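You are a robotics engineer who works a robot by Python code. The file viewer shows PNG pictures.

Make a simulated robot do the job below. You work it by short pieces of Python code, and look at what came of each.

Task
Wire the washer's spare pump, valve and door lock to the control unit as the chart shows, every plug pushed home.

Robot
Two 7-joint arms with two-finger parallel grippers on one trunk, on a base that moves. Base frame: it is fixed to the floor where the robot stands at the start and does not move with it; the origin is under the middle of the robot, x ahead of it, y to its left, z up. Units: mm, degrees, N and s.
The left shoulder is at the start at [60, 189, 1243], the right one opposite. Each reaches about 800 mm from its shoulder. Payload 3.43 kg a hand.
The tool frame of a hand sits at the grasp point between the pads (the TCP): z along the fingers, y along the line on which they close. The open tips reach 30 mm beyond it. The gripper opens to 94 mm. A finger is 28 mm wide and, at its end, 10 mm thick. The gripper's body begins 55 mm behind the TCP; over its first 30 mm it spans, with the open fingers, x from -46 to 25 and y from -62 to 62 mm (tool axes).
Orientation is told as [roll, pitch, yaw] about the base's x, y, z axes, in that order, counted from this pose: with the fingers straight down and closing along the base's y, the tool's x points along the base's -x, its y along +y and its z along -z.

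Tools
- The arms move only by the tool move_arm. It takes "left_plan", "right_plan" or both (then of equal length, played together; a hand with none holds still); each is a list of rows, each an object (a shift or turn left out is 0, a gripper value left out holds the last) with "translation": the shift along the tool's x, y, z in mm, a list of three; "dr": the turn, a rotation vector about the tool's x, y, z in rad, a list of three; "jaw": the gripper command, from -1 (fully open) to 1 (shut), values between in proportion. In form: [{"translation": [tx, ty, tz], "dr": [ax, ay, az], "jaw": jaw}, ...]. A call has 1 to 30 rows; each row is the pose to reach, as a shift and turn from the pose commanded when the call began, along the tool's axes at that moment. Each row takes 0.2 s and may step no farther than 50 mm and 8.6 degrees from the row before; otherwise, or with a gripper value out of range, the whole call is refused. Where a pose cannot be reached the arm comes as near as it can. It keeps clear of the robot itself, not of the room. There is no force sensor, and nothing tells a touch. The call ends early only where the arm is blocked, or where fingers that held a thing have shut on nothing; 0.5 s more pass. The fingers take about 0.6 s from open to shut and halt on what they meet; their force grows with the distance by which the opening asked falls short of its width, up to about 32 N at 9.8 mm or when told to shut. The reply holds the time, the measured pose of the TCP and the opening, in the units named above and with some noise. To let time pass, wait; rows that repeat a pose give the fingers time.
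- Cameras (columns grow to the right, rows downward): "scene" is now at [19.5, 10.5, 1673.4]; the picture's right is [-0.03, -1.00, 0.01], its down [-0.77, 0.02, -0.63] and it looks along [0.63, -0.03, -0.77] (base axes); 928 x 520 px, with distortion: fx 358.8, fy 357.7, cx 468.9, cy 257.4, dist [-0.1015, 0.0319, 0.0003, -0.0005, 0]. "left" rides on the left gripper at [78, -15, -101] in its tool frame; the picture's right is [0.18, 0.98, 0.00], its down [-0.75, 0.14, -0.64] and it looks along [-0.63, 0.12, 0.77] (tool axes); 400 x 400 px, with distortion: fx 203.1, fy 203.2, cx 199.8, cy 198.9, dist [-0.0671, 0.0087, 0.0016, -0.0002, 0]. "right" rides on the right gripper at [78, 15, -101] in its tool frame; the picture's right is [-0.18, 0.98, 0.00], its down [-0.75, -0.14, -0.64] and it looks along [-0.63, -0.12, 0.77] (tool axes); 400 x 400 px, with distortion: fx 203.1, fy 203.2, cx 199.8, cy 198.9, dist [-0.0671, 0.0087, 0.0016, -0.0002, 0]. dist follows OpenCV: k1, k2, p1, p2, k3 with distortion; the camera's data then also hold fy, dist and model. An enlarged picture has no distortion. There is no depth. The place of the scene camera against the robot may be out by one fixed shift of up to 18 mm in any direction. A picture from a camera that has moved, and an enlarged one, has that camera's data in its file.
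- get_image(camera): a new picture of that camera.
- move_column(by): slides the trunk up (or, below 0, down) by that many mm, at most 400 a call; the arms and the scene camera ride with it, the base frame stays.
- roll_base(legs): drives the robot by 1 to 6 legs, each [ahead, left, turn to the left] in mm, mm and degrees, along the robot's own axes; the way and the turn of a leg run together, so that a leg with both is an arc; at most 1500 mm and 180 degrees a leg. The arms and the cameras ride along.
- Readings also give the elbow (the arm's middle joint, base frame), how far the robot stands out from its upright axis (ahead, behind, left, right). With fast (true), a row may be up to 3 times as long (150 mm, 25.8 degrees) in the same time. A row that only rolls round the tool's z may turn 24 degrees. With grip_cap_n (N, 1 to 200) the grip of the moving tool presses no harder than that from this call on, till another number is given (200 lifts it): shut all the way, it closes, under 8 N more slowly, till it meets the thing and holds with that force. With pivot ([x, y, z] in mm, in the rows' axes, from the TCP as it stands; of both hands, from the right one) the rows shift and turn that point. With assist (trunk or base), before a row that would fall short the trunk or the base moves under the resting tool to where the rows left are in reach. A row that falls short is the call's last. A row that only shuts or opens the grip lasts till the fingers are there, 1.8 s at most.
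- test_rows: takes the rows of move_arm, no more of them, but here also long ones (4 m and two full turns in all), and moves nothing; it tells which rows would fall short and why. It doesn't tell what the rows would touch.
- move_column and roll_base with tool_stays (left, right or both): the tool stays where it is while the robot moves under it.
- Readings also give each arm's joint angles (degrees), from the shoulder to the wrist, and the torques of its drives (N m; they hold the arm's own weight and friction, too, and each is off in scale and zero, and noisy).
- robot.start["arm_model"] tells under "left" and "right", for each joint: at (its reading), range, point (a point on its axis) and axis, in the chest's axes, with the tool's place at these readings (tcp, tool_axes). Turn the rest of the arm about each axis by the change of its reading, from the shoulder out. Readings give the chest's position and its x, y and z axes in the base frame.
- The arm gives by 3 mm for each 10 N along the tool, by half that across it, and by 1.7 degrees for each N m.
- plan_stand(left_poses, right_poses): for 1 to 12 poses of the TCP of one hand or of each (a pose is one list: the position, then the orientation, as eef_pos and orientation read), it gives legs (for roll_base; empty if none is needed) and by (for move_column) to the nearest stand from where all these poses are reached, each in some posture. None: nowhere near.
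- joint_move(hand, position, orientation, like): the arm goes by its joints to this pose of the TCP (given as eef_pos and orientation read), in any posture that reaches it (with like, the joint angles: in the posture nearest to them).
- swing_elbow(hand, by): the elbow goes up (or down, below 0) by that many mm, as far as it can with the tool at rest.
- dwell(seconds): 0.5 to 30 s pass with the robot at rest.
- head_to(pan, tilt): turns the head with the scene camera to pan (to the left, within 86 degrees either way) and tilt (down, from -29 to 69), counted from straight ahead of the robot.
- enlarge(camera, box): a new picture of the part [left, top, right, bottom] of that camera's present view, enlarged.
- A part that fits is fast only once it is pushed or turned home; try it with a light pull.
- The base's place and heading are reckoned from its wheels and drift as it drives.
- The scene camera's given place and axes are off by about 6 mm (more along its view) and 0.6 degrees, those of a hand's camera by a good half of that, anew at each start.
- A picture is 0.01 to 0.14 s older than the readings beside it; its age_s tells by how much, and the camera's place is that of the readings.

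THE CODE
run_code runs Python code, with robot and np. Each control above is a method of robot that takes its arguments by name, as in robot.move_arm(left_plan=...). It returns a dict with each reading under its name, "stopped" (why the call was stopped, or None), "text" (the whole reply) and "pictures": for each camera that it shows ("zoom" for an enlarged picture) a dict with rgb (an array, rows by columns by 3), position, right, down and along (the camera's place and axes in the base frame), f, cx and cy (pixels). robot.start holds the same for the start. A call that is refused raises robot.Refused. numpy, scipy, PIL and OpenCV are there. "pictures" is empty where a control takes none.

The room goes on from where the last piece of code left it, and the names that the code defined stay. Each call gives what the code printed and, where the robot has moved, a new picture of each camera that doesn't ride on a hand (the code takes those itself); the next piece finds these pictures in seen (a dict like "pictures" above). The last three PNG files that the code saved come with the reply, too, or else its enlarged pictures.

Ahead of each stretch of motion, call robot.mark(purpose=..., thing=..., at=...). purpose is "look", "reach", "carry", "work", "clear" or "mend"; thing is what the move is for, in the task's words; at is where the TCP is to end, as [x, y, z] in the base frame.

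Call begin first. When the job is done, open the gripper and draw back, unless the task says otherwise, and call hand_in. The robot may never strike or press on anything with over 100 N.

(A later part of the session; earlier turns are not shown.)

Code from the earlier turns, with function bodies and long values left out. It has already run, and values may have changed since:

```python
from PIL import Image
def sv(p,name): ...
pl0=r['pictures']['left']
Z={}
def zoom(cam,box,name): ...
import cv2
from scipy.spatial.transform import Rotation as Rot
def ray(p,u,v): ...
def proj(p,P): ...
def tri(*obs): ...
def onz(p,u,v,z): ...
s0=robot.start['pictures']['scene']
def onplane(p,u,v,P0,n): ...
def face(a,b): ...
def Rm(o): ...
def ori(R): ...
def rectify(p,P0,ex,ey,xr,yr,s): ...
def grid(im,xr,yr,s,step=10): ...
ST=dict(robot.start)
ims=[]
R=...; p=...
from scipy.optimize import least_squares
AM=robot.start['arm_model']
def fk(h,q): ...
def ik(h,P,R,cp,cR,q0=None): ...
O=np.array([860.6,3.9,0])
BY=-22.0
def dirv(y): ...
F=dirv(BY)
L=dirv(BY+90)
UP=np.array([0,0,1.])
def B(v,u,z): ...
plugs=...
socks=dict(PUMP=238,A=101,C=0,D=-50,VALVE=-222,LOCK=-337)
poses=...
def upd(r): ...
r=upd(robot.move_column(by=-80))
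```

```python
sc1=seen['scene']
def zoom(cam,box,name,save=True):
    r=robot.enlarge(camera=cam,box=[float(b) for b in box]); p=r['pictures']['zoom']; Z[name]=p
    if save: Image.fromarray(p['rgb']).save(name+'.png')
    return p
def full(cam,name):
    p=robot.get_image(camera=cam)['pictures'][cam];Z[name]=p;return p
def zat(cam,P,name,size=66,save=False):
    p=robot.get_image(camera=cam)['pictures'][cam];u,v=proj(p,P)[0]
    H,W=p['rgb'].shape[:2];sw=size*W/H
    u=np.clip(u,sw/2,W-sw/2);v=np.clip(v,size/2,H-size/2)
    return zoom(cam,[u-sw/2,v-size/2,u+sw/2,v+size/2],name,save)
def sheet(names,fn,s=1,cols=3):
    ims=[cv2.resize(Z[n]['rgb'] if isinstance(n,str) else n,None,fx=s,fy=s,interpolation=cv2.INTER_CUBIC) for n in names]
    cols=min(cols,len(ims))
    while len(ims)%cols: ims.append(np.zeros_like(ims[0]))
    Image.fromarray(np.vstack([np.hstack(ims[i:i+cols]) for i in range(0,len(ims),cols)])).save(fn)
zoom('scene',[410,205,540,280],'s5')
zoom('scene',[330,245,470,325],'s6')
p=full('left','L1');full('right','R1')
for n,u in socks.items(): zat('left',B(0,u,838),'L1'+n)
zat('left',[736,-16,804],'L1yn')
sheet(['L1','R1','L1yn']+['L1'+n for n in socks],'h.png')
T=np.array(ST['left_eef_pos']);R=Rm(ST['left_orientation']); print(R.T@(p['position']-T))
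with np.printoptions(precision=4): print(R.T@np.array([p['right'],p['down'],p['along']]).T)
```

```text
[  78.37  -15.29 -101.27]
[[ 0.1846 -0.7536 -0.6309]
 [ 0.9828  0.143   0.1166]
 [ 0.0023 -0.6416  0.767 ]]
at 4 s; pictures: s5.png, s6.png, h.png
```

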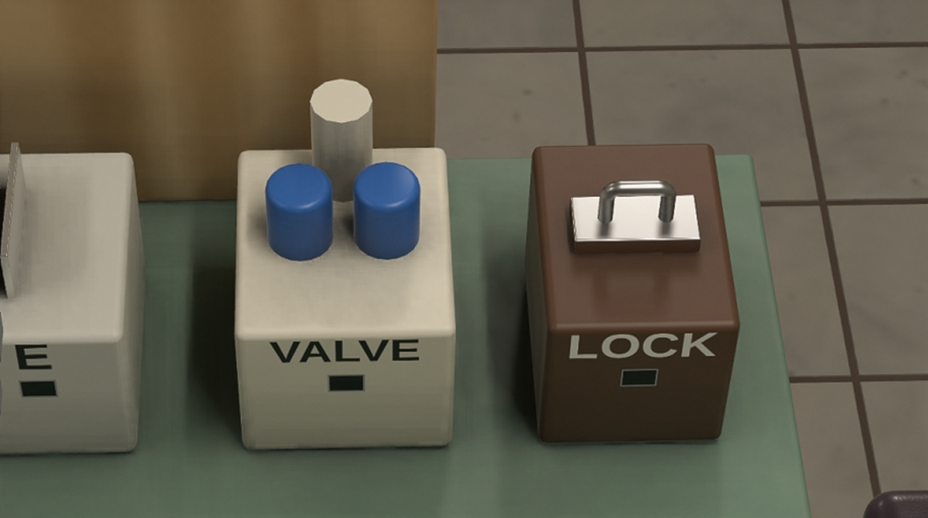

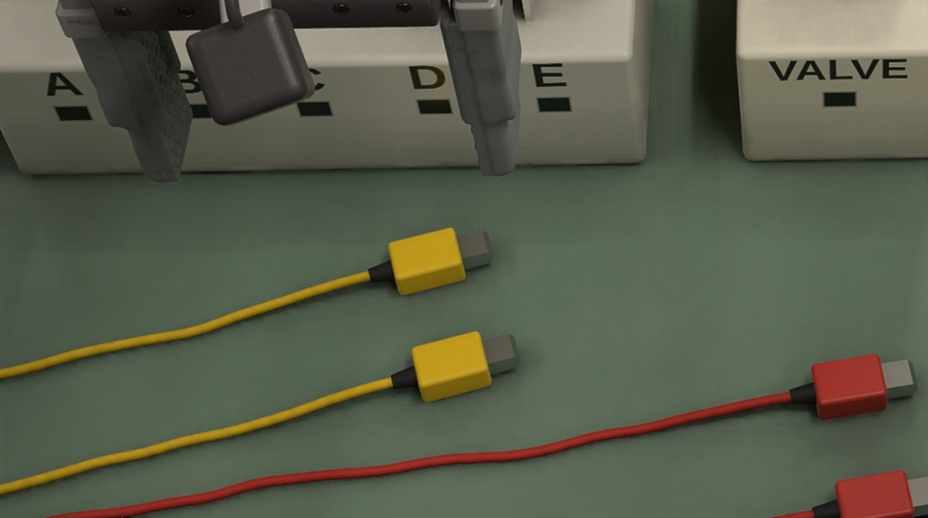

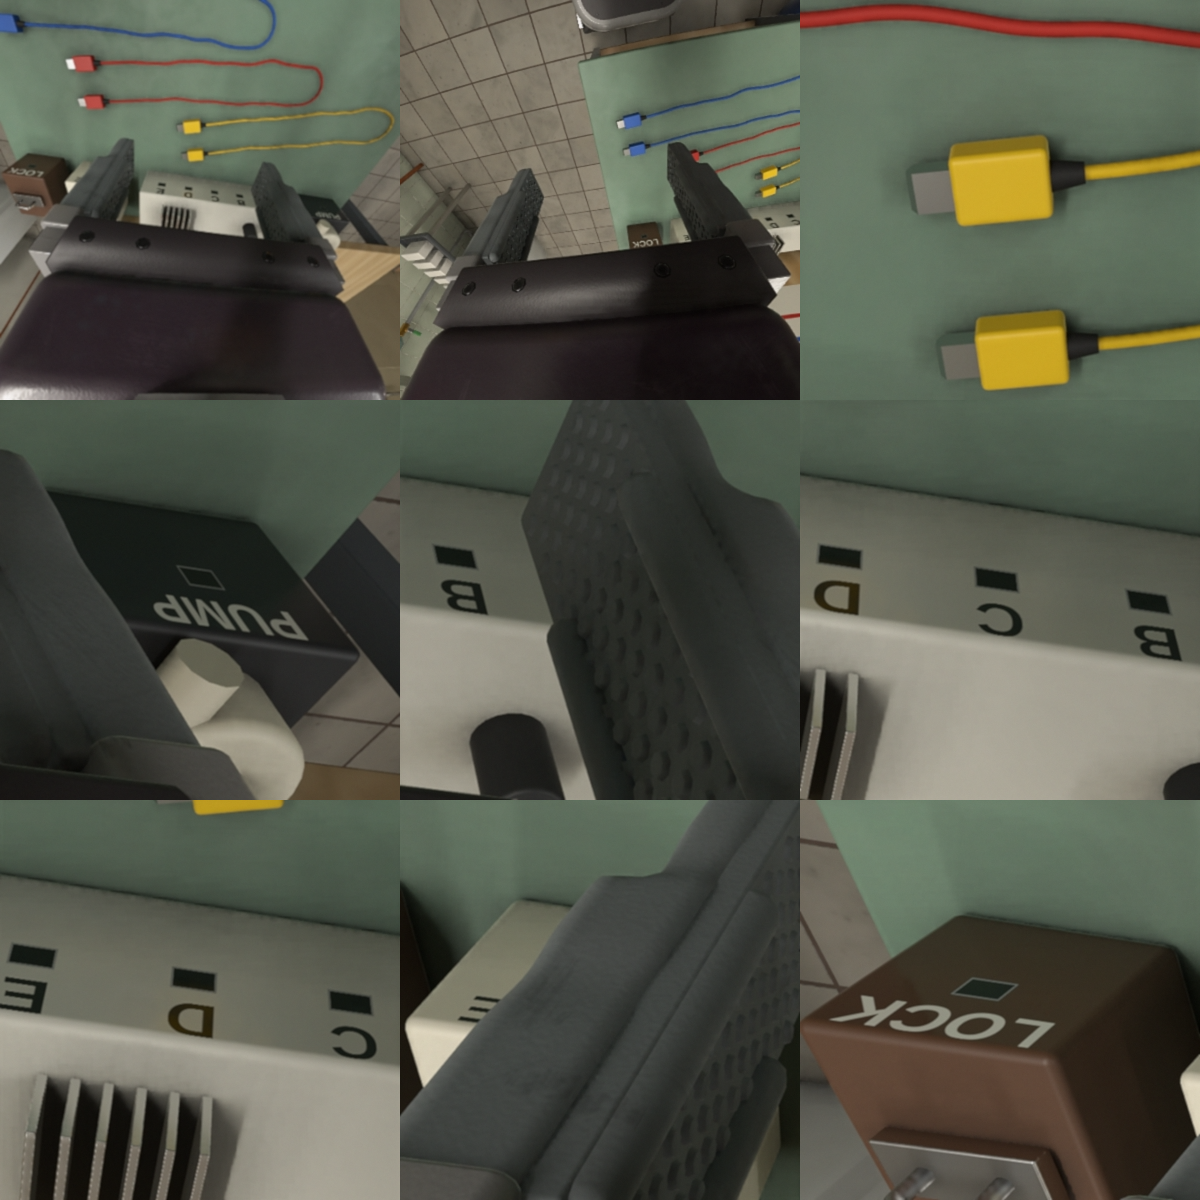

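```python
from scipy.spatial.transform import Slerp
from scipy.interpolate import PchipInterpolator
from scipy import ndimage as ndi
def camR(p):
    M=np.array([p['right'],p['down'],p['along']]).T;U,_,V=np.linalg.svd(M);return U@V
ML=[]
def logm(p,st):
    T=np.array(st['left_eef_pos']);R=Rm(st['left_orientation']);ML.append((R.T@(p['position']-T),R.T@camR(p)))
logm(pl0,robot.start);logm(Z['L1'],ST)
def mount(sg):
    al=np.array([-0.630,0.118*sg,0.7675]);al/=np.linalg.norm(al);ri=np.array([0.118*sg,0.630,0]);ri/=np.linalg.norm(ri)
    return np.array([78.3,-14.7*sg,-101.0]),np.array([ri,np.cross(al,ri),al]).T
MT={'left':mount(1),'right':mount(-1)}
def handpose(h='left',p=None):
    if p is None:p=robot.get_image(camera=h)['pictures'][h]
    R=camR(p)@MT[h][1].T;return np.array(p['position'])-R@MT[h][0],R
def jaw(w): return float(np.clip(1-2*w/94,-1,1))
def path(T0,Rs,wps,n=None,vmax=40,amax=7.5):
    Ps=np.array([T0]+[w[0] for w in wps]);rv=np.array([np.zeros(3)]+[Rot.from_matrix(w[1]@Rs.T).as_rotvec() for w in wps])
    d=np.maximum(np.linalg.norm(np.diff(Ps,axis=0),axis=1)/vmax,np.degrees(np.linalg.norm(np.diff(rv,axis=0),axis=1))/amax)+1e-3
    s=np.r_[0,np.cumsum(d)];fp=PchipInterpolator(s,Ps);fr=PchipInterpolator(s,rv)
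    ss=np.linspace(0,s[-1],400);dd=np.maximum(np.linalg.norm(np.diff(fp(ss),axis=0),axis=1)/vmax,np.degrees(np.linalg.norm(np.diff(fr(ss),axis=0),axis=1))/amax)+1e-9
    c=np.r_[0,np.cumsum(dd)]
    if n is None:n=int(np.ceil(c[-1]+1.3))
    k=np.arange(n);w=np.minimum(1,np.minimum((k+1)/2.0,(n-k)/2.6));t=np.interp(np.cumsum(w)/w.sum()*c[-1],c,ss)
    return [(fp(x),Rot.from_rotvec(fr(x)).as_matrix()@Rs) for x in t]
def rows(T0,Rs,ps,jw=None):
    out=[]
    for i,(P,R) in enumerate(ps):
        d=dict(translation=(Rs.T@(P-T0)).tolist(),dr=Rot.from_matrix(Rs.T@R).as_rotvec().tolist())
        if jw is not None:d['jaw']=jw(i,len(ps)) if callable(jw) else jw
        out.append(d)
    return out
def rep(r):
    upd(r);p=robot.get_image(camera='left')['pictures']['left'];logm(p,r);T,R=handpose('left',p)
    print('stopped',r['stopped'],'t',r['time_s'],'T',T,ori(R),'read',r['left_eef_pos'],r['left_orientation'],'w',r['left_width'],'\n q',r['left_joint angles'],'tq',r['left_joint torques'],'base',r['robot x, y, heading'],'chest',r['chest position'])
    ex=[l for l in r['text'].split('\n') if not l.startswith(('time_s','left_','right_','trunk travel','robot x','stands out','chest','head pan'))]
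    if ex:print(ex)
    return T,R
def go(wps,jw=None,vmax=40,amax=7.5,n=None,**kw):
    T,R=handpose();ps=path(T,R,wps,n,vmax,amax)
    T2,R2=rep(robot.move_arm(left_plan=rows(T,R,ps,jw),**kw));print(' err',T2-wps[-1][0],np.degrees(Rot.from_matrix(R2@wps[-1][1].T).as_rotvec()));return T2,R2
def toB(P): d=np.array(P)-O;return np.array([d@F,d@L,d[2]])
# colour silhouettes
def chroma(rgb,col):
    a=cv2.GaussianBlur(rgb.astype(np.float32),(0,0),0.7);r,g,b=a[...,0],a[...,1],a[...,2];s=r+g+b+25
    return {'y':(r-b)/s/0.42,'r':(r-g)/s/0.48,'b':(b-r)/s/0.38}[col]
def contour(p,col,P):
    m=chroma(p['rgb'],col);m4=cv2.resize(m,None,fx=4,fy=4,interpolation=cv2.INTER_LINEAR)>0.5
    lab,n=ndi.label(m4);u,v=proj(p,P)[0]*4
    ar=ndi.sum(m4,lab,range(1,n+1));cm=np.array(ndi.center_of_mass(m4,lab,range(1,n+1)))
    sc=p['f']/np.linalg.norm(P-p['position'])*4
    dd=np.hypot(cm[:,1]-u,cm[:,0]-v)+1e5*(ar<150*sc*sc);k=np.argmin(dd)+1
    c=max(cv2.findContours((lab==k).astype(np.uint8),cv2.RETR_EXTERNAL,cv2.CHAIN_APPROX_NONE)[0],key=len)[:,0]
    hull=cv2.convexHull(c);c=c[::max(1,len(c)//160)]
    c=np.array([q for q in c if cv2.pointPolygonTest(hull,(float(q[0]),float(q[1])),True)<5])
    return (c+0.5)/4-0.5
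SG=np.array([[i,j,k] for i in(-1,1) for j in(-1,1) for k in(-1,1)],float)
ANG=np.linspace(0,2*np.pi,120,endpoint=False)
def pj(p,P):
    c=(np.atleast_2d(P)-p['position'])@np.array([p['right'],p['down'],p['along']]).T
    return c[:,:2]/c[:,2:]*p['f']+[p['cx'],p['cy']],c[:,2]
def silres(p,c,P,R,dims,rad=1.6):
    uv,z=pj(p,P+(SG*(np.array(dims)/2-rad))@R.T);h=uv[cv2.convexHull(uv.astype(np.float32),returnPoints=False)[:,0]]
    a=h;e=np.roll(h,-1,0)-h;d=c[:,None]-a[None];t=np.clip((d*e).sum(2)/(e*e).sum(1),0,1)
    dist=np.linalg.norm(d-t[...,None]*e,axis=2).min(1);cr=e[None,:,0]*d[...,1]-e[None,:,1]*d[...,0]
    ins=(cr>0).all(1)|(cr<0).all(1)
    return np.where(ins,-dist,dist)-rad*p['f']/z.mean()
def Rz(y):return Rot.from_euler('z',y,degrees=True).as_matrix()
for n,(x,y,yw) in plugs.items():
    P=np.array([x,y,804.]);zat('scene',P,'S1'+n,86);zat('left',P,'L1'+n);zat('right',P,'R1'+n)
for n in('yn','yf','rf','rn'):
    x,y,yw=plugs[n];P=np.array([x,y,804.])
    ob=[(Z[k+n],contour(Z[k+n],n[0],P)) for k in('S1','L1')]
    s=least_squares(lambda a:np.concatenate([silres(p,c,a[:3]+i*a[7]*L,Rz(a[3]),a[4:7]) for i,(p,c) in enumerate(ob)]),np.r_[tri(*[(p,*c.mean(0)) for p,c in ob])[0],yw,28,21,16,0],loss='soft_l1',f_scale=0.5)
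    print(n,s.x,np.std(s.fun))
TL,RL=handpose('left');TR,RR=handpose('right');print(TL,ori(RL),TR,ori(RR))
TILT=20
def grasp(P,yw,up=0): return np.array([P[0],P[1],P[2]+27+up])-13*dirv(yw),Rm([0,-TILT,yw])
wl=[grasp([736,-16,804],-96,45)];wr=[(B(-190,-525,975),Rm([0,-22,46]))]
pl=path(TL,RL,wl);pr=path(TR,RR,wr,n=len(pl));print(len(pl))
print(robot.test_rows(left_plan=rows(TL,RL,pl),right_plan=rows(TR,RR,pr))['text'])
```

```text
yn [723.74 -15.08 817.97 -95.71  27.1   18.3   15.46   2.79] 0.8279717581288478
yf [769.26 -19.7  828.54 -95.77  26.33  15.47  18.55   3.7 ] 1.0475917483909418
rf [ 654.92 -158.31  813.01 -102.25   26.77   18.75   13.44    5.44] 0.8997641347919783
rn [ 604.26 -147.47  809.68 -102.45   27.1    19.22   12.99    3.75] 0.5571031961317994
[ 687.65    8.17 1044.34] [ -0.12  -0.27 -21.67] [ 420.91 -234.81 1055.31] [ -0.09  -0.28 -21.84]
12
every row is in reach
at 4 s; pictures: scene, 073_zoom.png, 075_zoom.png, 077_zoom.png
```

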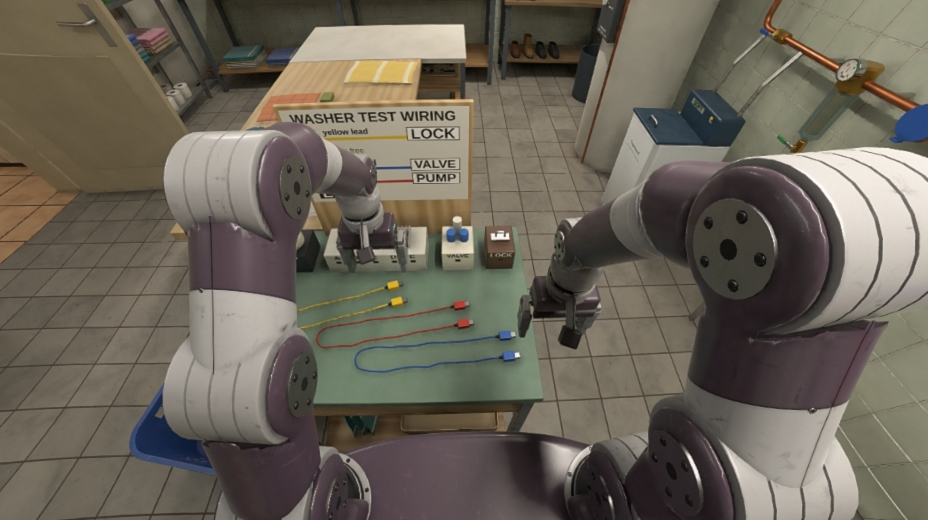

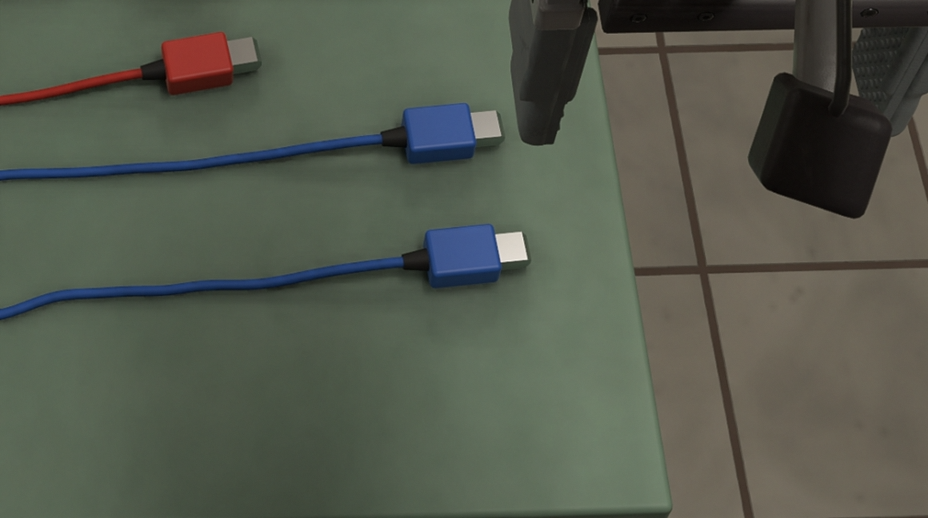

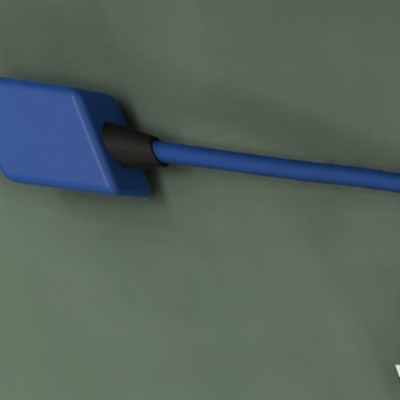

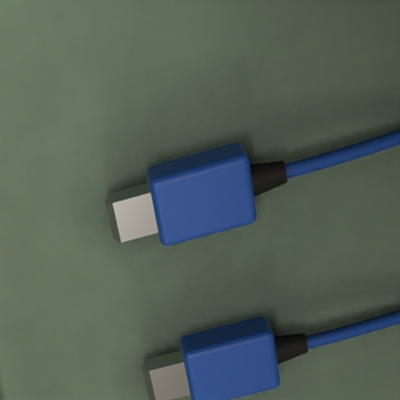

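```python
wl=[grasp([731,-15.5,807],-96,50)]
robot.mark(purpose='reach',thing='yellow lead',at=[732,-3,834])
pl=path(TL,RL,wl);pr=path(TR,RR,wr,n=len(pl))
T,R=rep(robot.move_arm(left_plan=rows(TL,RL,pl,jaw(38)),right_plan=rows(TR,RR,pr)));print(T-wl[0][0])
full('left','L2');full('right','R2')
for n,(x,y,yw) in plugs.items():
    P=np.array([x,y,804.]);zat('left',P,'L2'+n);zat('right',P,'R2'+n)
for n,u in socks.items(): zat('left',B(0,u,838),'L2'+n);zat('right',B(0,u,838),'R2'+n)
sheet(['L2','R2'],'a.png',s=1.6)
sheet(['L2'+n for n in plugs]+['L2VALVE','L2LOCK','L2D'],'b.png')
sheet(['R2'+n for n in socks],'c.png')
```

```text
stopped None t 7.2 T [733.02  -3.09 880.6 ] [ -0.23 -20.05 -95.89] read [733.4, -3.0, 881.6] [-0.2, -19.9, -96.0] w 37.7 
 q [7.1, 49.2, 21.4, 78.8, 36.7, 33.5, -112.7] tq [-1.24, -17.22, -8.69, -2.14, 0.04, -0.11, -0.11] base [186.2, 16.3, -21.9] chest [180.4, 28.1, 1164.2]
["left joints allow a turn about the tool's z of: [60.0, -290.0]", "right joints allow a turn about the tool's z of: [290.0, -50.0]"]
[ 0.66 -0.52 -3.4 ]
at 7 s; pictures: scene, a.png, b.png, c.png
```

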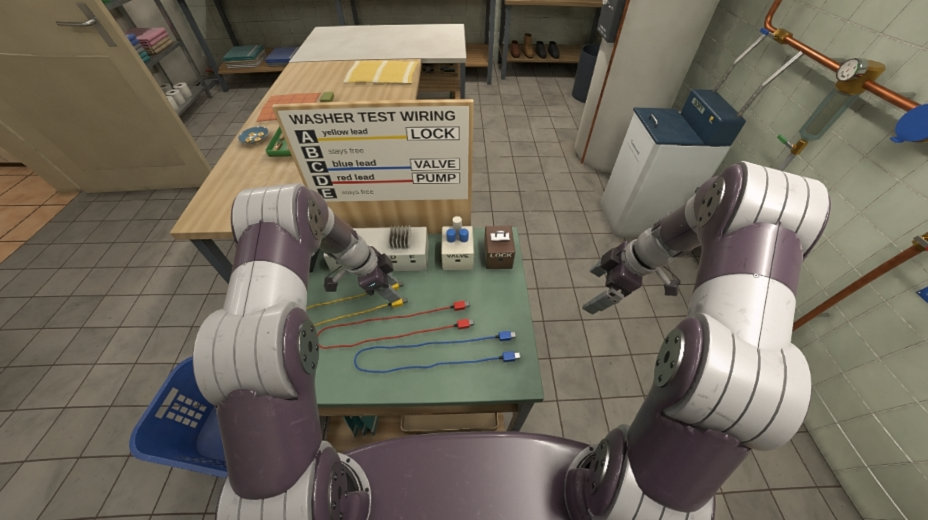

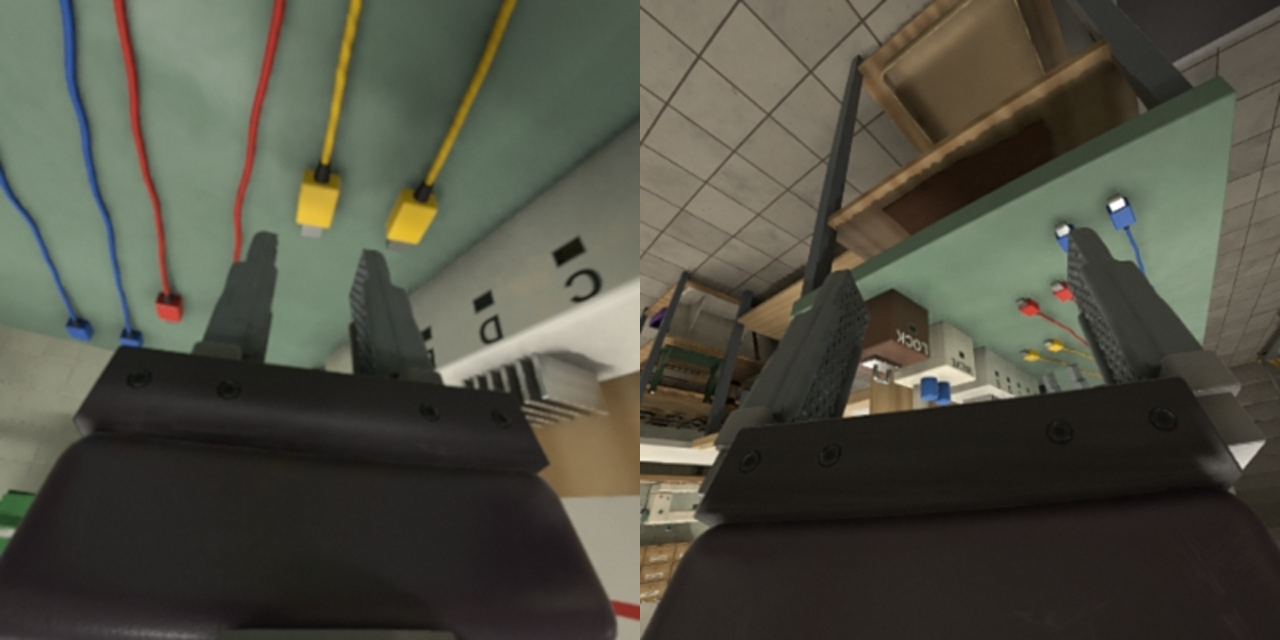

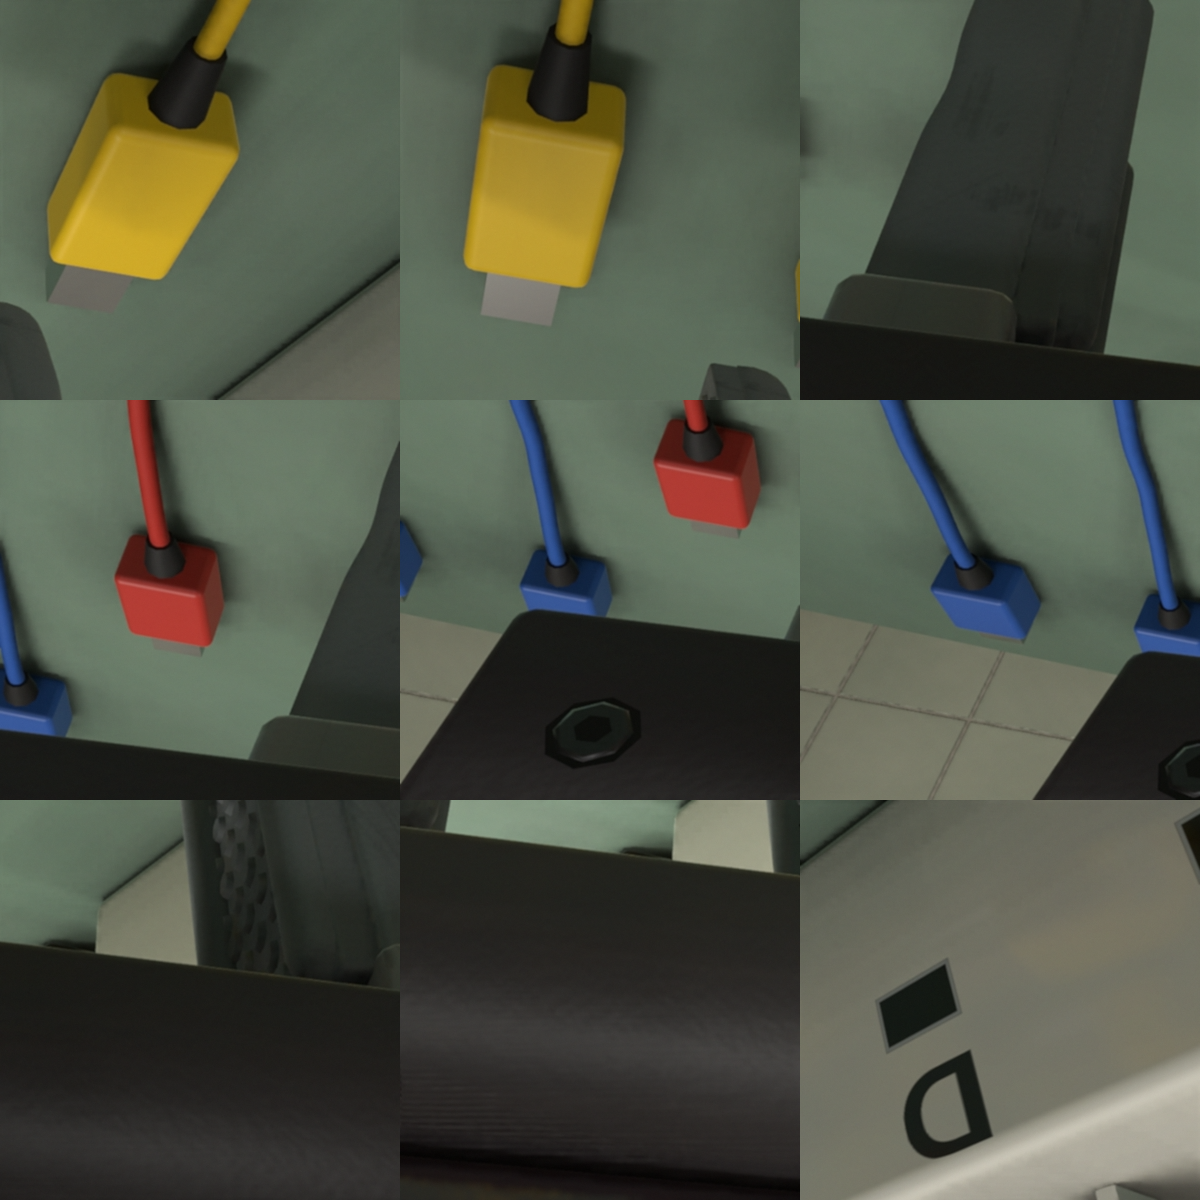

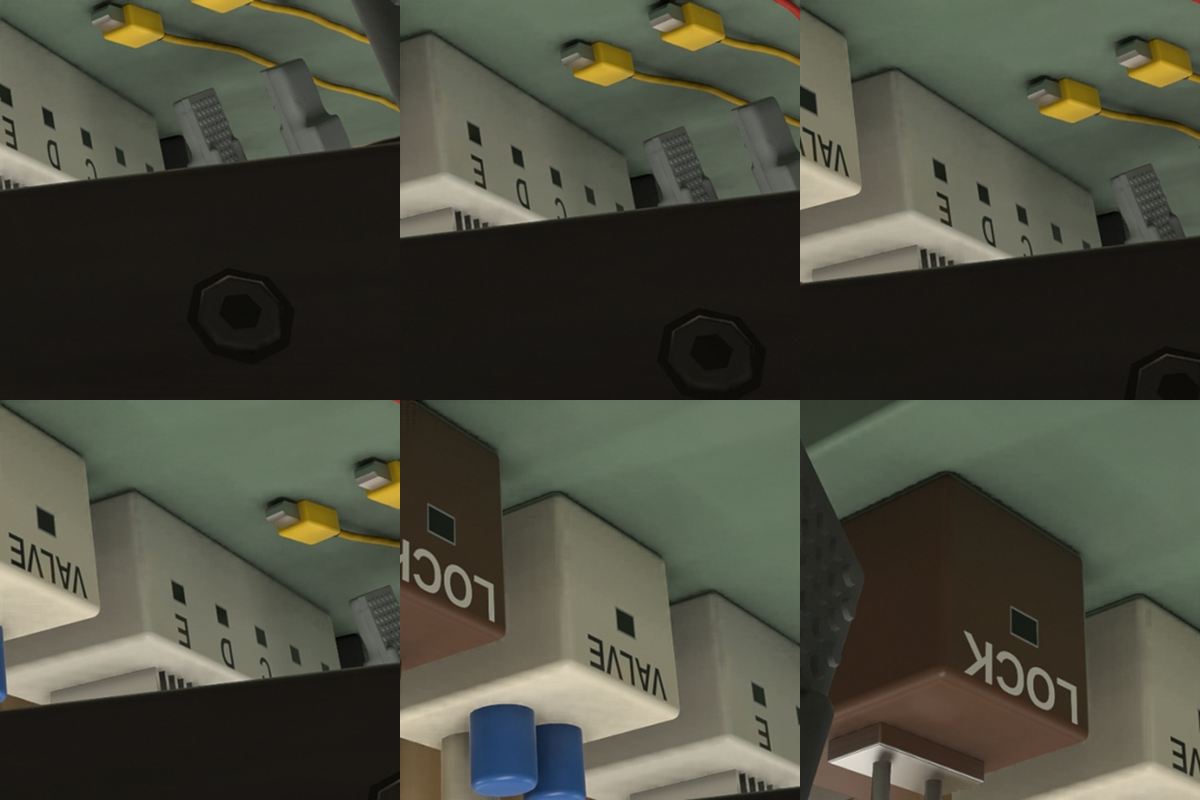

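```python
def sockpix(p,u,v,dbg=False):
    g=cv2.GaussianBlur(p['rgb'].astype(np.float32).mean(2),(0,0),0.6)
    x0,y0=max(0,int(u)-75),max(0,int(v)-75);g=cv2.resize(g[y0:int(v)+75,x0:int(u)+75],None,fx=4,fy=4,interpolation=cv2.INTER_CUBIC)
    cu,cv_=int((u-x0+.5)*4),int((v-y0+.5)*4);d=np.median(g[cv_-6:cv_+7,cu-6:cu+7])
    for th in (20,15,11,8):
        lab,n=ndi.label(g<d+th);m=ndi.binary_fill_holes(lab==lab[cv_,cu])
        if not(m[0].any() or m[-1].any() or m[:,0].any() or m[:,-1].any()):break
    ys,xs=np.nonzero(m);c=max(cv2.findContours(m.astype(np.uint8),cv2.RETR_EXTERNAL,cv2.CHAIN_APPROX_NONE)[0],key=len)[:,0]
    return np.array([(xs.mean()+.5)/4-.5+x0,(ys.mean()+.5)/4-.5+y0]),((c+.5)/4-.5+[x0,y0])[::max(1,len(c)//80)],m.sum()/16
SO=[]  # (view, picture, socket, centre, contour)
def addS(view,pic,s,u,v):
    c,ct,a=sockpix(Z[pic],u,v);SO.append((view,pic,s,c,ct));print(view,pic,s,c,round(a))
for a in [('L1','L1PUMP','PUMP',201,177),('L1','L1C','C',197,180),('L1','L1C','B',348,202),('L1','L1D','D',194,179),('L1','L1D','E',32,155),('L1','L1LOCK','LOCK',184,189),
          ('L2','L2D','D',118,205),('R2','R2LOCK','LOCK',224,226),('R2','R2VALVE','VALVE',225,222),('R2','R2D','E',178,193),('R2','R2D','D',222,216),('R2','R2D','C',261,236),
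          ('S1','s5','E',38,388),('S1','s5','VALVE',346,383),('S1','s5','LOCK',639,377),('S1','s6','A',73,113),('S1','s6','C',315,109),('S1','s6','D',434,106)]: addS(*a)
sheet(['L2C','L2A','R1rn','R1yn','R1yf','R1bf','R2rf','R2rn','R2bn'],'a.png')
zoom('left',[150,130,250,230],'L2fing');sheet(['L2fing'],'L2fing.png',2)
print([(np.round(a,2).tolist(),np.degrees(Rot.from_matrix(b@MT['left'][1].T).as_rotvec()).round(2).tolist()) for a,b in ML])
```

```text
L1 L1PUMP PUMP [200.26 177.38] 446
L1 L1C C [195.92 179.32] 636
L1 L1C B [347.9  201.66] 612
L1 L1D D [193.4 179.3] 648
L1 L1D E [ 31.97 155.51] 689
L1 L1LOCK LOCK [184.52 188.74] 629
L2 L2D D [117.51 205.75] 3352
R2 R2LOCK LOCK [223.68 226.55] 560
R2 R2VALVE VALVE [224.89 222.67] 304
R2 R2D E [178.09 192.33] 169
R2 R2D D [221.64 215.47] 138
R2 R2D C [260.49 236.45] 122
S1 s5 E [ 38.04 388.29] 449
S1 s5 VALVE [345.8  382.67] 443
S1 s5 LOCK [638.71 377.17] 433
S1 s6 A [ 72.97 112.97] 409
S1 s6 C [314.11 108.53] 398
S1 s6 D [434.15 106.35] 384
[([79.32, -14.9, -100.54], [-0.01, -0.01, -0.13]), ([78.37, -15.29, -101.27], [0.12, -0.07, -0.03]), ([78.75, -15.22, -99.81], [-0.01, -0.15, -0.1])]
at 7 s; pictures: a.png, L2fing.png
```

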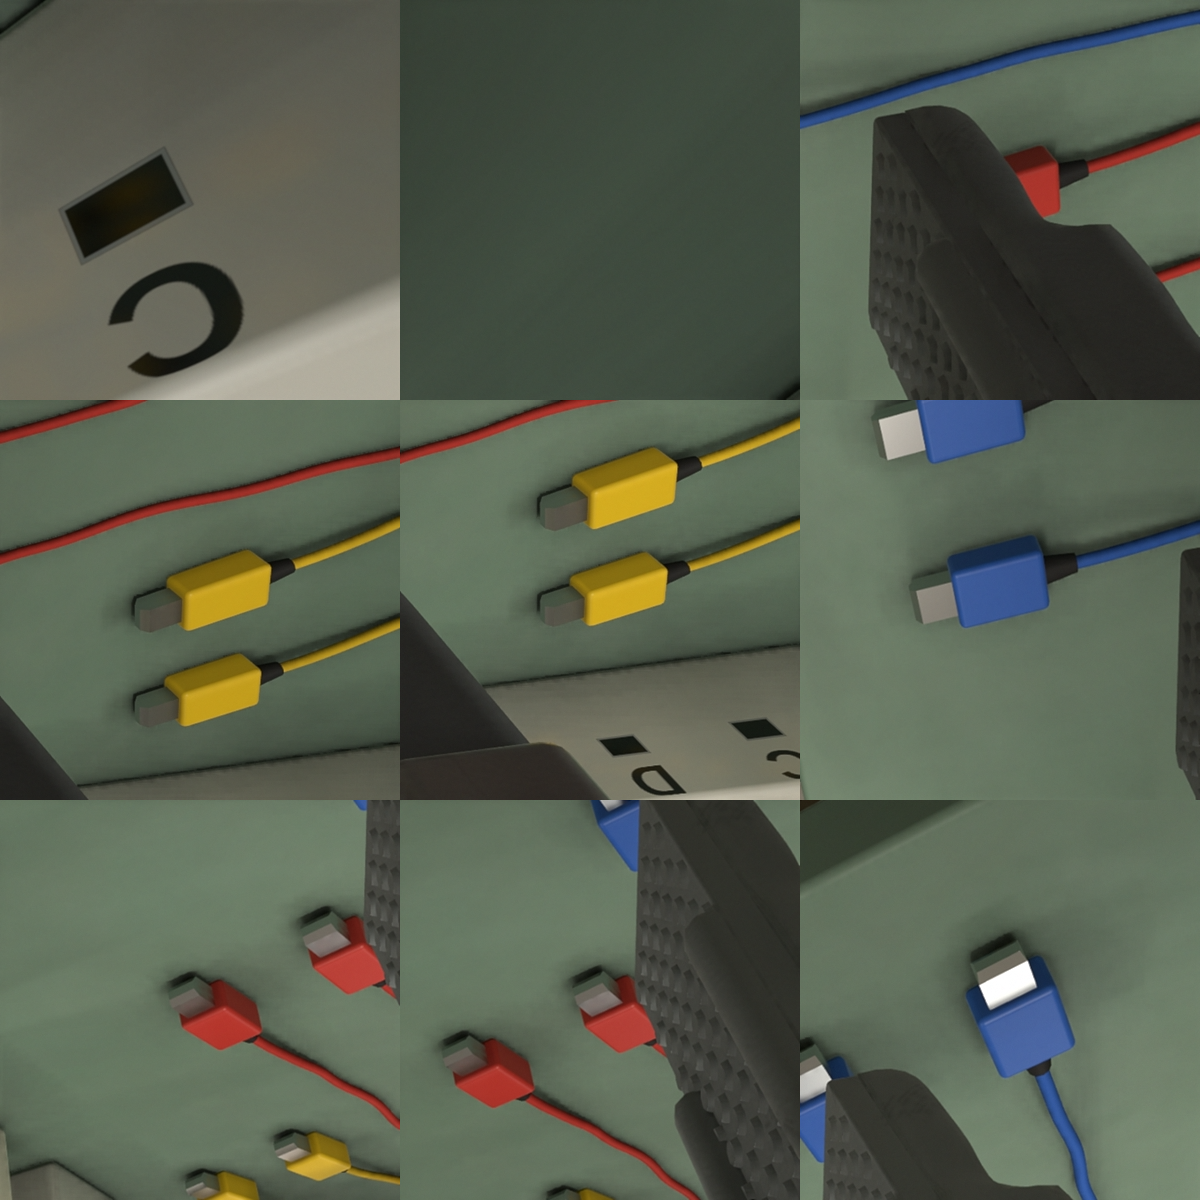

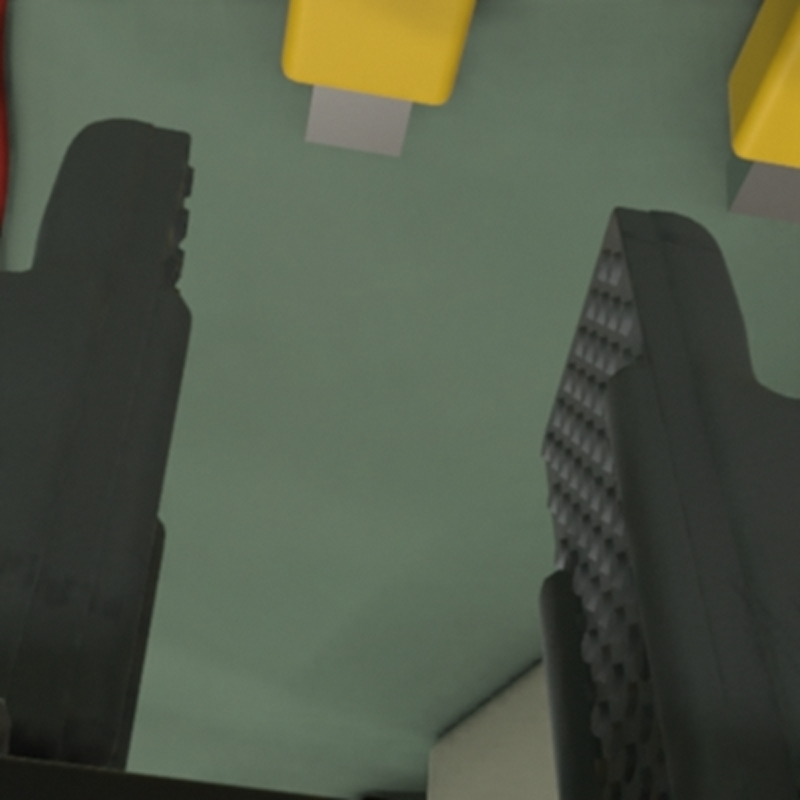

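```python
for a in [('L2','L2C','C',125,205),('R1','R1yf','D',224,345),('R1','R1yf','C',357,329)]: addS(*a)
fa=zoom('left',[40,120,170,250],'fa',False);fb=zoom('left',[230,140,350,260],'fb',False)
FO=[(Z['L2fing'],1,-1,37.7,(95.3,66.8)),(Z['L2fing'],1,1,37.7,(307.8,103.8)),(Z['L2fing'],-1,1,37.7,(270.3,227.3)),(fa,1,-1,94.1,(294,70)),(fa,-1,-1,94.1,(295,166)),(fb,1,1,94.1,(105.7,80)),(fb,-1,1,94.1,(66.7,167.6))]
PO=[]
def addP(view,pic,n,P=None):
    if P is None:P=np.array([plugs[n][0]-3,plugs[n][1],806.])
    PO.append((view,pic,n,contour(Z[pic],n[0],P)[::3]))
for v,ns in dict(L1='yn yf rf rn',L2='yn yf rn bn',R1='yn yf bf bn',R2='yn yf rf bn',S1='yn yf rf rn bf bn').items():
    for n in ns.split(): addP(v,v+n,n)
X={'cL':np.zeros(6),'cR':np.zeros(6),'cS':np.zeros(6),'dims':np.array([28,20,14.]),'pz':np.array([806.]),'bias':np.zeros(3),'fing':np.array([13.5,0.5,30,0.]),
   'cu':np.array([0,0,838,0,50.]),'sPUMP':np.array([0,238,838.]),'sVALVE':np.array([0,-222,838.]),'sLOCK':np.array([0,-337,838.]),'tl':np.zeros(2)}
for n,(x,y,yw) in plugs.items(): X['p'+n]=np.array([x-3,y,yw])
PRI={'cL':(0,[2,2,2,.25,.25,.25]),'cR':(0,[2,2,2,.25,.25,.25]),'cS':(0,[9,9,12,.5,.5,.5]),'bias':(0,0.5),'fing':([13.5,0.5,30,0],[1,1,.5,.3]),'tl':(0,0.001)}
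VS=[.3,.3,.3,.05,.05,.05]
def corr(p,view,X_=None):
    X_=X if X_ is None else X_
    c=X_['c'+view[0]]+X_.get('v'+view,0);R=camR(p);R2=R@Rot.from_rotvec(np.radians(c[3:])).as_matrix()
    q=dict(p);q.update(position=np.array(p['position'])+R@c[:3],right=R2[:,0],down=R2[:,1],along=R2[:,2]);return q
def sockP(s,X_=None):
    X_=X if X_ is None else X_
    if len(s)==1:
        c=X_['cu'];k='CBA'.find(s) if s in 'CBA' else -'CDE'.find(s);return B(*c[:3])+dirv(BY+90+c[3])*k*c[4]+UP*X_['tl'][1]*k*c[4]
    return B(*X_['s'+s])
def plugP(n,X_=None):
    X_=X if X_ is None else X_
    a=X_['p'+n];P=np.array([a[0],a[1],X_['pz'][0]]);P[2]+=(toB(P)[:2]-[-100,-50])@X_['tl'];return P,a[2]
EXTRA=[]
def ba(verbose=True,free=None):
    for o in SO+PO:
        if 'v'+o[0] not in X: X['v'+o[0]]=np.zeros(6);PRI['v'+o[0]]=(0,VS)
    ks=[k for k in X if free is None or free(k)];ix=np.cumsum([0]+[len(X[k]) for k in ks])
    def un(a):
        Y=dict(X);Y.update({k:a[ix[i]:ix[i+1]] for i,k in enumerate(ks)});return Y
    cache={}
    def memo(key,deps,fn):
        b=np.concatenate(deps).tobytes();c=cache.setdefault(key,{})
        if b not in c:
            if len(c)>80:c.clear()
            c[b]=fn()
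        return c[b]
    def parts(Y):
        out=[]
        for i,(v,pic,s,c,ct) in enumerate(SO):
            out.append((v+s,memo(('s',i),[Y['c'+v[0]],Y['v'+v],Y['cu'] if len(s)==1 else Y['s'+s],Y['tl']],lambda:(pj(corr(Z[pic],v,Y),sockP(s,Y))[0][0]-c)/0.5)))
        for i,(v,pic,n,c) in enumerate(PO):
            def fn():
                P,yw=plugP(n,Y);return (silres(corr(Z[pic],v,Y),c,P,Rz(yw),Y['dims'])-Y['bias']['yrb'.find(n[0])])/1.5
            out.append((v+n,memo(('p',i),[Y['c'+v[0]],Y['v'+v],Y['p'+n],Y['pz'],Y['dims'],Y['bias'],Y['tl']],fn)))
        def fn():
            o=[]
            for p,sx,sy,w,uv in FO:
                T,R=handpose('left',p);f=Y['fing'];o.append((pj(corr(p,'L',Y),T+R@[sx*f[0]+f[3],sy*(w/2+f[1]),f[2]])[0][0]-uv)/1.2)
            return np.concatenate(o)
        out.append(('fing',memo('f',[Y['cL'],Y['fing']],fn)))
        for i,(nm,dk,fn2) in enumerate(EXTRA): out.append((nm,memo(('e',i),[Y[k] for k in dk],lambda:fn2(Y))))
        for k,(m,sd) in PRI.items(): out.append(('_',(Y[k]-np.array(m))/np.array(sd)))
        return out
    s=least_squares(lambda a:np.concatenate([r for _,r in parts(un(a))]),np.concatenate([X[k] for k in ks]),loss='soft_l1',f_scale=1.0,x_scale='jac',max_nfev=25)
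    X.update(un(s.x));sd=un(np.sqrt(np.diag(np.linalg.pinv(s.jac.T@s.jac))))
    if verbose:
        print({k:round(float(np.sqrt(np.mean(r**2))),2) for k,r in parts(X) if k!='_'})
        for k in ks: print(k,X[k]*(1000 if k=='tl' else 1),'+-',sd[k])
    return sd
import time;t0=time.time();ba();print(time.time()-t0)
```

```text
L2 L2C C [124.19 205.81] 5853
R1 R1yf D [222.84 345.39] 548
R1 R1yf C [356.52 328.52] 584
{'L1PUMP': 0.06, 'L1C': 1.0, 'L1B': 0.75, 'L1D': 1.31, 'L1E': 1.81, 'L1LOCK': 7.13, 'L2D': 2.28, 'R2LOCK': 1.83, 'R2VALVE': 4.9, 'R2E': 5.66, 'R2D': 7.62, 'R2C': 8.83, 'S1E': 1.16, 'S1VALVE': 0.76, 'S1LOCK': 6.62, 'S1A': 1.4, 'S1C': 0.72, 'S1D': 0.78, 'L2C': 1.77, 'R1D': 0.72, 'R1C': 0.48, 'L1yn': 0.34, 'L1yf': 0.37, 'L1rf': 0.93, 'L1rn': 0.53, 'L2yn': 0.36, 'L2yf': 0.33, 'L2rn': 38.16, 'L2bn': 45.09, 'R1yn': 0.48, 'R1yf': 0.44, 'R1bf': 0.28, 'R1bn': 0.42, 'R2yn': 41.26, 'R2yf': 39.77, 'R2rf': 57.93, 'R2bn': 0.74, 'S1yn': 0.38, 'S1yf': 0.43, 'S1rf': 0.4, 'S1rn': 0.41, 'S1bf': 0.5, 'S1bn': 0.47, 'fing': 2.55}
cL [ 1.    0.86 -0.97 -0.11  0.01  0.01] +- [0.61 0.67 1.53 0.16 0.17 0.12]
cR [-0.71 -0.16  1.58  0.02 -0.21  0.14] +- [1.61 1.44 2.1  0.15 0.2  0.16]
cS [-0.15 -0.06 -1.02  0.   -0.01 -0.15] +- [3.55 3.47 3.68 0.21 0.22 0.2 ]
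dims [28.05 19.81 13.82] +- [0.19 0.14 0.15]
pz [805.] +- [2.59]
bias [ 0.31 -0.74 -0.5 ] +- [0.17 0.19 0.2 ]
fing [13.58  0.12 30.22 -0.17] +- [0.27 0.49 0.56 0.36]
cu [ -7.52  -3.5  842.6    0.56  50.25] +- [2.5  1.47 2.46 0.23 0.3 ]
sPUMP [ -6.44 236.41 838.18] +- [1.65 1.51 1.41]
sVALVE [  -6.5  -224.78  842.96] +- [2.49 1.24 2.58]
sLOCK [  -6.1  -341.71  844.19] +- [2.49 1.89 2.84]
tl [-0.9  -0.65] +- [0. 0.]
pyf [785.77 -20.22 -95.2 ] +- [2.26 1.25 0.32]
pyn [731.75 -15.03 -95.48] +- [2.02 1.2  0.28]
prf [ 659.59 -159.8  -101.91] +- [1.73 1.38 0.55]
prn [ 606.59 -148.38 -102.53] +- [1.59 1.33 0.4 ]
pbf [ 536.19 -228.44 -107.41] +- [1.49 1.6  0.51]
pbn [ 484.38 -212.18 -107.15] +- [1.47 1.55 0.39]
vL1 [-0.81  0.88 -0.92 -0.1  -0.12 -0.  ] +- [1.1  1.32 1.16 0.14 0.15 0.05]
vL2 [ 2.73  1.31 -0.3  -0.15  0.16  0.04] +- [2.21 1.85 0.48 0.2  0.16 0.07]
vR2 [-1.27 -3.21 -0.32  0.38 -0.37  0.15] +- [2.07 2.2  0.53 0.19 0.26 0.2 ]
vS1 [-0.11 -0.04 -0.03  0.   -0.01 -0.1 ] +- [0.33 0.3  0.3  0.05 0.05 0.15]
vR1 [ 0.06  0.33  2.23 -0.05 -0.09  0.08] +- [0.31 0.53 1.92 0.08 0.15 0.12]
1.854905605316162
at 7 s; pictures: 136_zoom.png, 137_zoom.png
```

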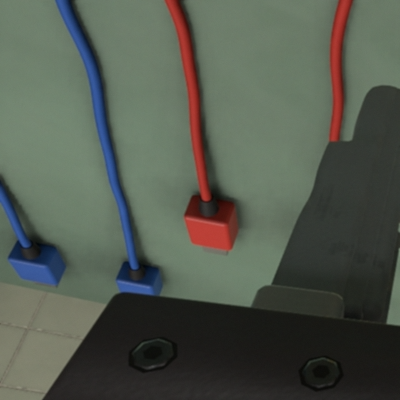

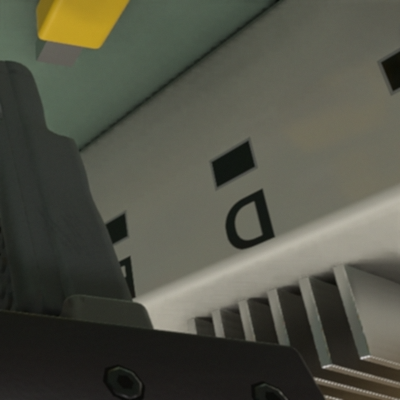

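```python
def contour(p,col,P):
    m=chroma(p['rgb'],col);sc=p['f']/np.linalg.norm(P-p['position'])
    k=int(sc*6.5)|1;ker=cv2.getStructuringElement(cv2.MORPH_ELLIPSE,(k,k))
    mo=cv2.morphologyEx((m>0.5).astype(np.uint8),cv2.MORPH_OPEN,ker)
    lab,n=ndi.label(mo);u,v=proj(p,P)[0];cm=np.array(ndi.center_of_mass(mo,lab,range(1,n+1)))
    kk=np.argmin(np.hypot(cm[:,1]-u,cm[:,0]-v))+1
    d=ndi.distance_transform_edt(lab!=kk);d4=cv2.resize(d.astype(np.float32),None,fx=4,fy=4)
    m4=(cv2.resize(m,None,fx=4,fy=4,interpolation=cv2.INTER_LINEAR)>0.5)&(d4<sc*0.8+2)
    c=max(cv2.findContours(m4.astype(np.uint8),cv2.RETR_EXTERNAL,cv2.CHAIN_APPROX_NONE)[0],key=len)[:,0]
    c=c[d4[c[:,1],c[:,0]]<sc*0.3+1]
    hull=cv2.convexHull(c);c=c[::max(1,len(c)//160)]
    c=np.array([q for q in c if cv2.pointPolygonTest(hull,(float(q[0]),float(q[1])),True)<6])
    return (c+0.5)/4-0.5
old=PO[:];PO.clear()
for v,pic,n,c in old: addP(v,pic,n)
for k in X:
    if k[0]=='v':X[k]=np.zeros(6)
X['tl']=np.zeros(2)
_ls=least_squares
def ba(verbose=True,free=None):
    for o in SO+PO:
        if 'v'+o[0] not in X: X['v'+o[0]]=np.zeros(6);PRI['v'+o[0]]=(0,VS)
    ks=[k for k in X if free is None or free(k)];ix=np.cumsum([0]+[len(X[k]) for k in ks])
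    def un(a):
        Y=dict(X);Y.update({k:a[ix[i]:ix[i+1]] for i,k in enumerate(ks)});return Y
    terms=[]
    for v,pic,s,c,ct in SO:
        terms.append((v+s,['c'+v[0],'v'+v,'cu' if len(s)==1 else 's'+s,'tl'],lambda Y,v=v,pic=pic,s=s,c=c:(pj(corr(Z[pic],v,Y),sockP(s,Y))[0][0]-c)/0.5))
    for v,pic,n,c in PO:
        def fn(Y,v=v,pic=pic,n=n,c=c):
            P,yw=plugP(n,Y);return (silres(corr(Z[pic],v,Y),c,P,Rz(yw),Y['dims'])-Y['bias']['yrb'.find(n[0])])/1.5
        terms.append((v+n,['c'+v[0],'v'+v,'p'+n,'pz','dims','bias','tl'],fn))
    def fn(Y):
        o=[]
        for p,sx,sy,w,uv in FO:
            T,R=handpose('left',p);f=Y['fing'];o.append((pj(corr(p,'L',Y),T+R@[sx*f[0]+f[3],sy*(w/2+f[1]),f[2]])[0][0]-uv)/2)
        return np.concatenate(o)
    terms.append(('fing',['cL','fing'],fn));terms+=EXTRA
    for k,(m,sd) in PRI.items(): terms.append(('_',[k],lambda Y,k=k,m=m,sd=sd:(Y[k]-np.array(m))/np.array(sd)))
    terms=[t for t in terms if any(k in ks for k in t[1])]
    a=np.concatenate([X[k] for k in ks]).astype(float);N=len(a)
    for it in range(15):
        H=np.zeros((N,N));g=np.zeros(N);Y=un(a)
        for nm,dk,f in terms:
            r=f(Y);idx=[j for k in dk if k in ks for j in range(ix[ks.index(k)],ix[ks.index(k)+1])];J=np.zeros((len(r),len(idx)))
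            for m,j in enumerate(idx):
                a[j]+=1e-4;J[:,m]=(f(Y)-r)/1e-4;a[j]-=1e-4
            w=np.ones(len(r)) if nm=='_' else (1/np.sqrt(1+r*r) if it<8 else 1/(1+r*r/4))
            H[np.ix_(idx,idx)]+=J.T@(J*w[:,None]);g[idx]+=J.T@(w*r)
        H+=np.eye(N)*1e-3;d=np.linalg.solve(H,g);a-=d
        if it>8 and np.abs(d).max()<0.01:break
    X.update({k:v.copy() for k,v in un(a).items()});sd=un(np.sqrt(np.diag(np.linalg.inv(H))))
    if verbose:
        print({nm:round(float(np.sqrt(np.mean(f(X)**2))),1) for nm,dk,f in terms if nm!='_' and (verbose is True or np.sqrt(np.mean(f(X)**2))>1)})
        for k in ks:
            if verbose is True or any(k.startswith(x) for x in verbose): print(k,X[k]*(1000 if k=='tl' else 1),'+-',sd[k])
    return sd
t0=time.time();ba();print(time.time()-t0)
```

```text
{'L1PUMP': 0.0, 'L1C': 0.2, 'L1B': 0.3, 'L1D': 0.2, 'L1E': 0.2, 'L1LOCK': 0.0, 'L2D': 0.4, 'R2LOCK': 0.2, 'R2VALVE': 0.2, 'R2E': 0.7, 'R2D': 0.3, 'R2C': 0.2, 'S1E': 0.3, 'S1VALVE': 0.2, 'S1LOCK': 0.3, 'S1A': 0.2, 'S1C': 0.2, 'S1D': 0.3, 'L2C': 0.5, 'R1D': 0.6, 'R1C': 0.5, 'L1yn': 0.3, 'L1yf': 0.3, 'L1rf': 1.1, 'L1rn': 0.5, 'L2yn': 0.3, 'L2yf': 0.4, 'L2rn': 1.2, 'L2bn': 0.3, 'R1yn': 0.5, 'R1yf': 0.4, 'R1bf': 0.3, 'R1bn': 0.3, 'R2yn': 0.7, 'R2yf': 0.8, 'R2rf': 1.1, 'R2bn': 4.4, 'S1yn': 0.4, 'S1yf': 0.4, 'S1rf': 0.2, 'S1rn': 0.3, 'S1bf': 0.4, 'S1bn': 0.4, 'fing': 1.0}
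cL [ 1.61  2.02 -4.54  0.02  0.06  0.21] +- [0.32 0.47 0.74 0.07 0.1  0.08]
cR [ 0.3  -3.99  4.3   0.01  0.03  0.42] +- [0.68 0.75 0.94 0.07 0.09 0.09]
cS [-5.62 -1.57 -1.88 -0.23  0.13 -0.16] +- [2.34 2.49 1.7  0.16 0.16 0.1 ]
dims [27.95 19.82 13.64] +- [0.1  0.08 0.1 ]
pz [806.95] +- [0.61]
bias [ 0.16 -0.93 -0.65] +- [0.14 0.15 0.15]
fing [13.8   1.02 29.79 -0.05] +- [0.23 0.24 0.48 0.28]
cu [-12.01  -1.53 844.83   0.24  50.09] +- [0.45 0.56 0.62 0.12 0.11]
sPUMP [ -8.89 239.55 839.49] +- [14.81 19.9  19.66]
sVALVE [ -11.4  -221.75  845.19] +- [0.44 0.5  0.64]
sLOCK [ -10.93 -336.77  845.33] +- [0.48 0.57 0.61]
tl [ 0.52 -0.3 ] +- [0. 0.]
pyf [782.92 -16.58 -95.56] +- [0.35 0.48 0.27]
pyn [729.14 -11.3  -95.73] +- [0.3  0.43 0.23]
prf [ 656.91 -155.5  -102.32] +- [0.32 0.38 0.44]
prn [ 604.06 -143.97 -102.74] +- [0.33 0.37 0.33]
pbf [ 534.09 -223.63 -107.49] +- [0.45 0.47 0.49]
pbn [ 482.66 -207.53 -107.13] +- [0.49 0.5  0.3 ]
vL1 [ 0.19 -0.12  0.01  0.02  0.01  0.03] +- [0.27 0.27 0.26 0.04 0.04 0.04]
vL2 [-0.13  0.25 -0.14 -0.03 -0.01 -0.01] +- [0.27 0.27 0.25 0.05 0.04 0.04]
vR2 [-0.04 -0.44  0.09  0.07 -0.02  0.01] +- [0.28 0.28 0.29 0.04 0.04 0.04]
vS1 [-0.01 -0.   -0.   -0.    0.   -0.  ] +- [0.3  0.3  0.3  0.05 0.05 0.05]
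vR1 [ 0.04  0.35  0.01 -0.07  0.02  0.01] +- [0.28 0.28 0.29 0.04 0.04 0.04]
1.0332236289978027
at 7 s; pictures: none, as the robot has not moved
```

```python
PO[:]=[o for o in PO if o[1] not in('R2bn','R2rf','L2rn','L1rf','R2yn','R2yf')]
PRI['sPUMP']=([-12.5,238,845],[2,20,1]);ba(False)
def grasp(P,yw,up=0): return np.array([P[0],P[1],P[2]+27.6+up])-14*dirv(yw),Rm([0,-TILT,yw])
P,yw=plugP('yn');G=grasp(P,yw,0.8);print(P,yw,G[0])
robot.mark(purpose='reach',thing='yellow lead',at=G[0].tolist())
T,R=go([grasp(P,yw,18),G],vmax=18)
full('left','L3');zat('left',P,'L3yn');zat('left',plugP('yf')[0],'L3yf');zat('left',sockP('D'),'L3D');zat('left',sockP('C'),'L3C');zat('right',P,'t')
sheet(['L3','L3yn','t','L3yf','L3D','L3C'],'a.png')
```

```text
[729.21 -11.39 806.8 ] -95.7601007812334 [730.61   2.54 835.2 ]
stopped None t 8.4 T [730.06   1.03 837.47] [ -0.12 -20.01 -96.02] read [731.0, 3.0, 837.0] [-0.2, -19.9, -96.0] w 37.7 
 q [7.6, 54.8, 23.5, 74.7, 40.0, 30.9, -117.2] tq [-1.03, -17.63, -7.88, -2.0, 0.09, -0.11, -0.13] base [186.2, 16.3, -21.9] chest [180.4, 28.2, 1164.2]
["left joints allow a turn about the tool's z of: [60.0, -290.0]"]
 err [-0.55 -1.51  2.27] [-0.    0.11 -0.3 ]
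at 8 s; pictures: scene, a.png
```

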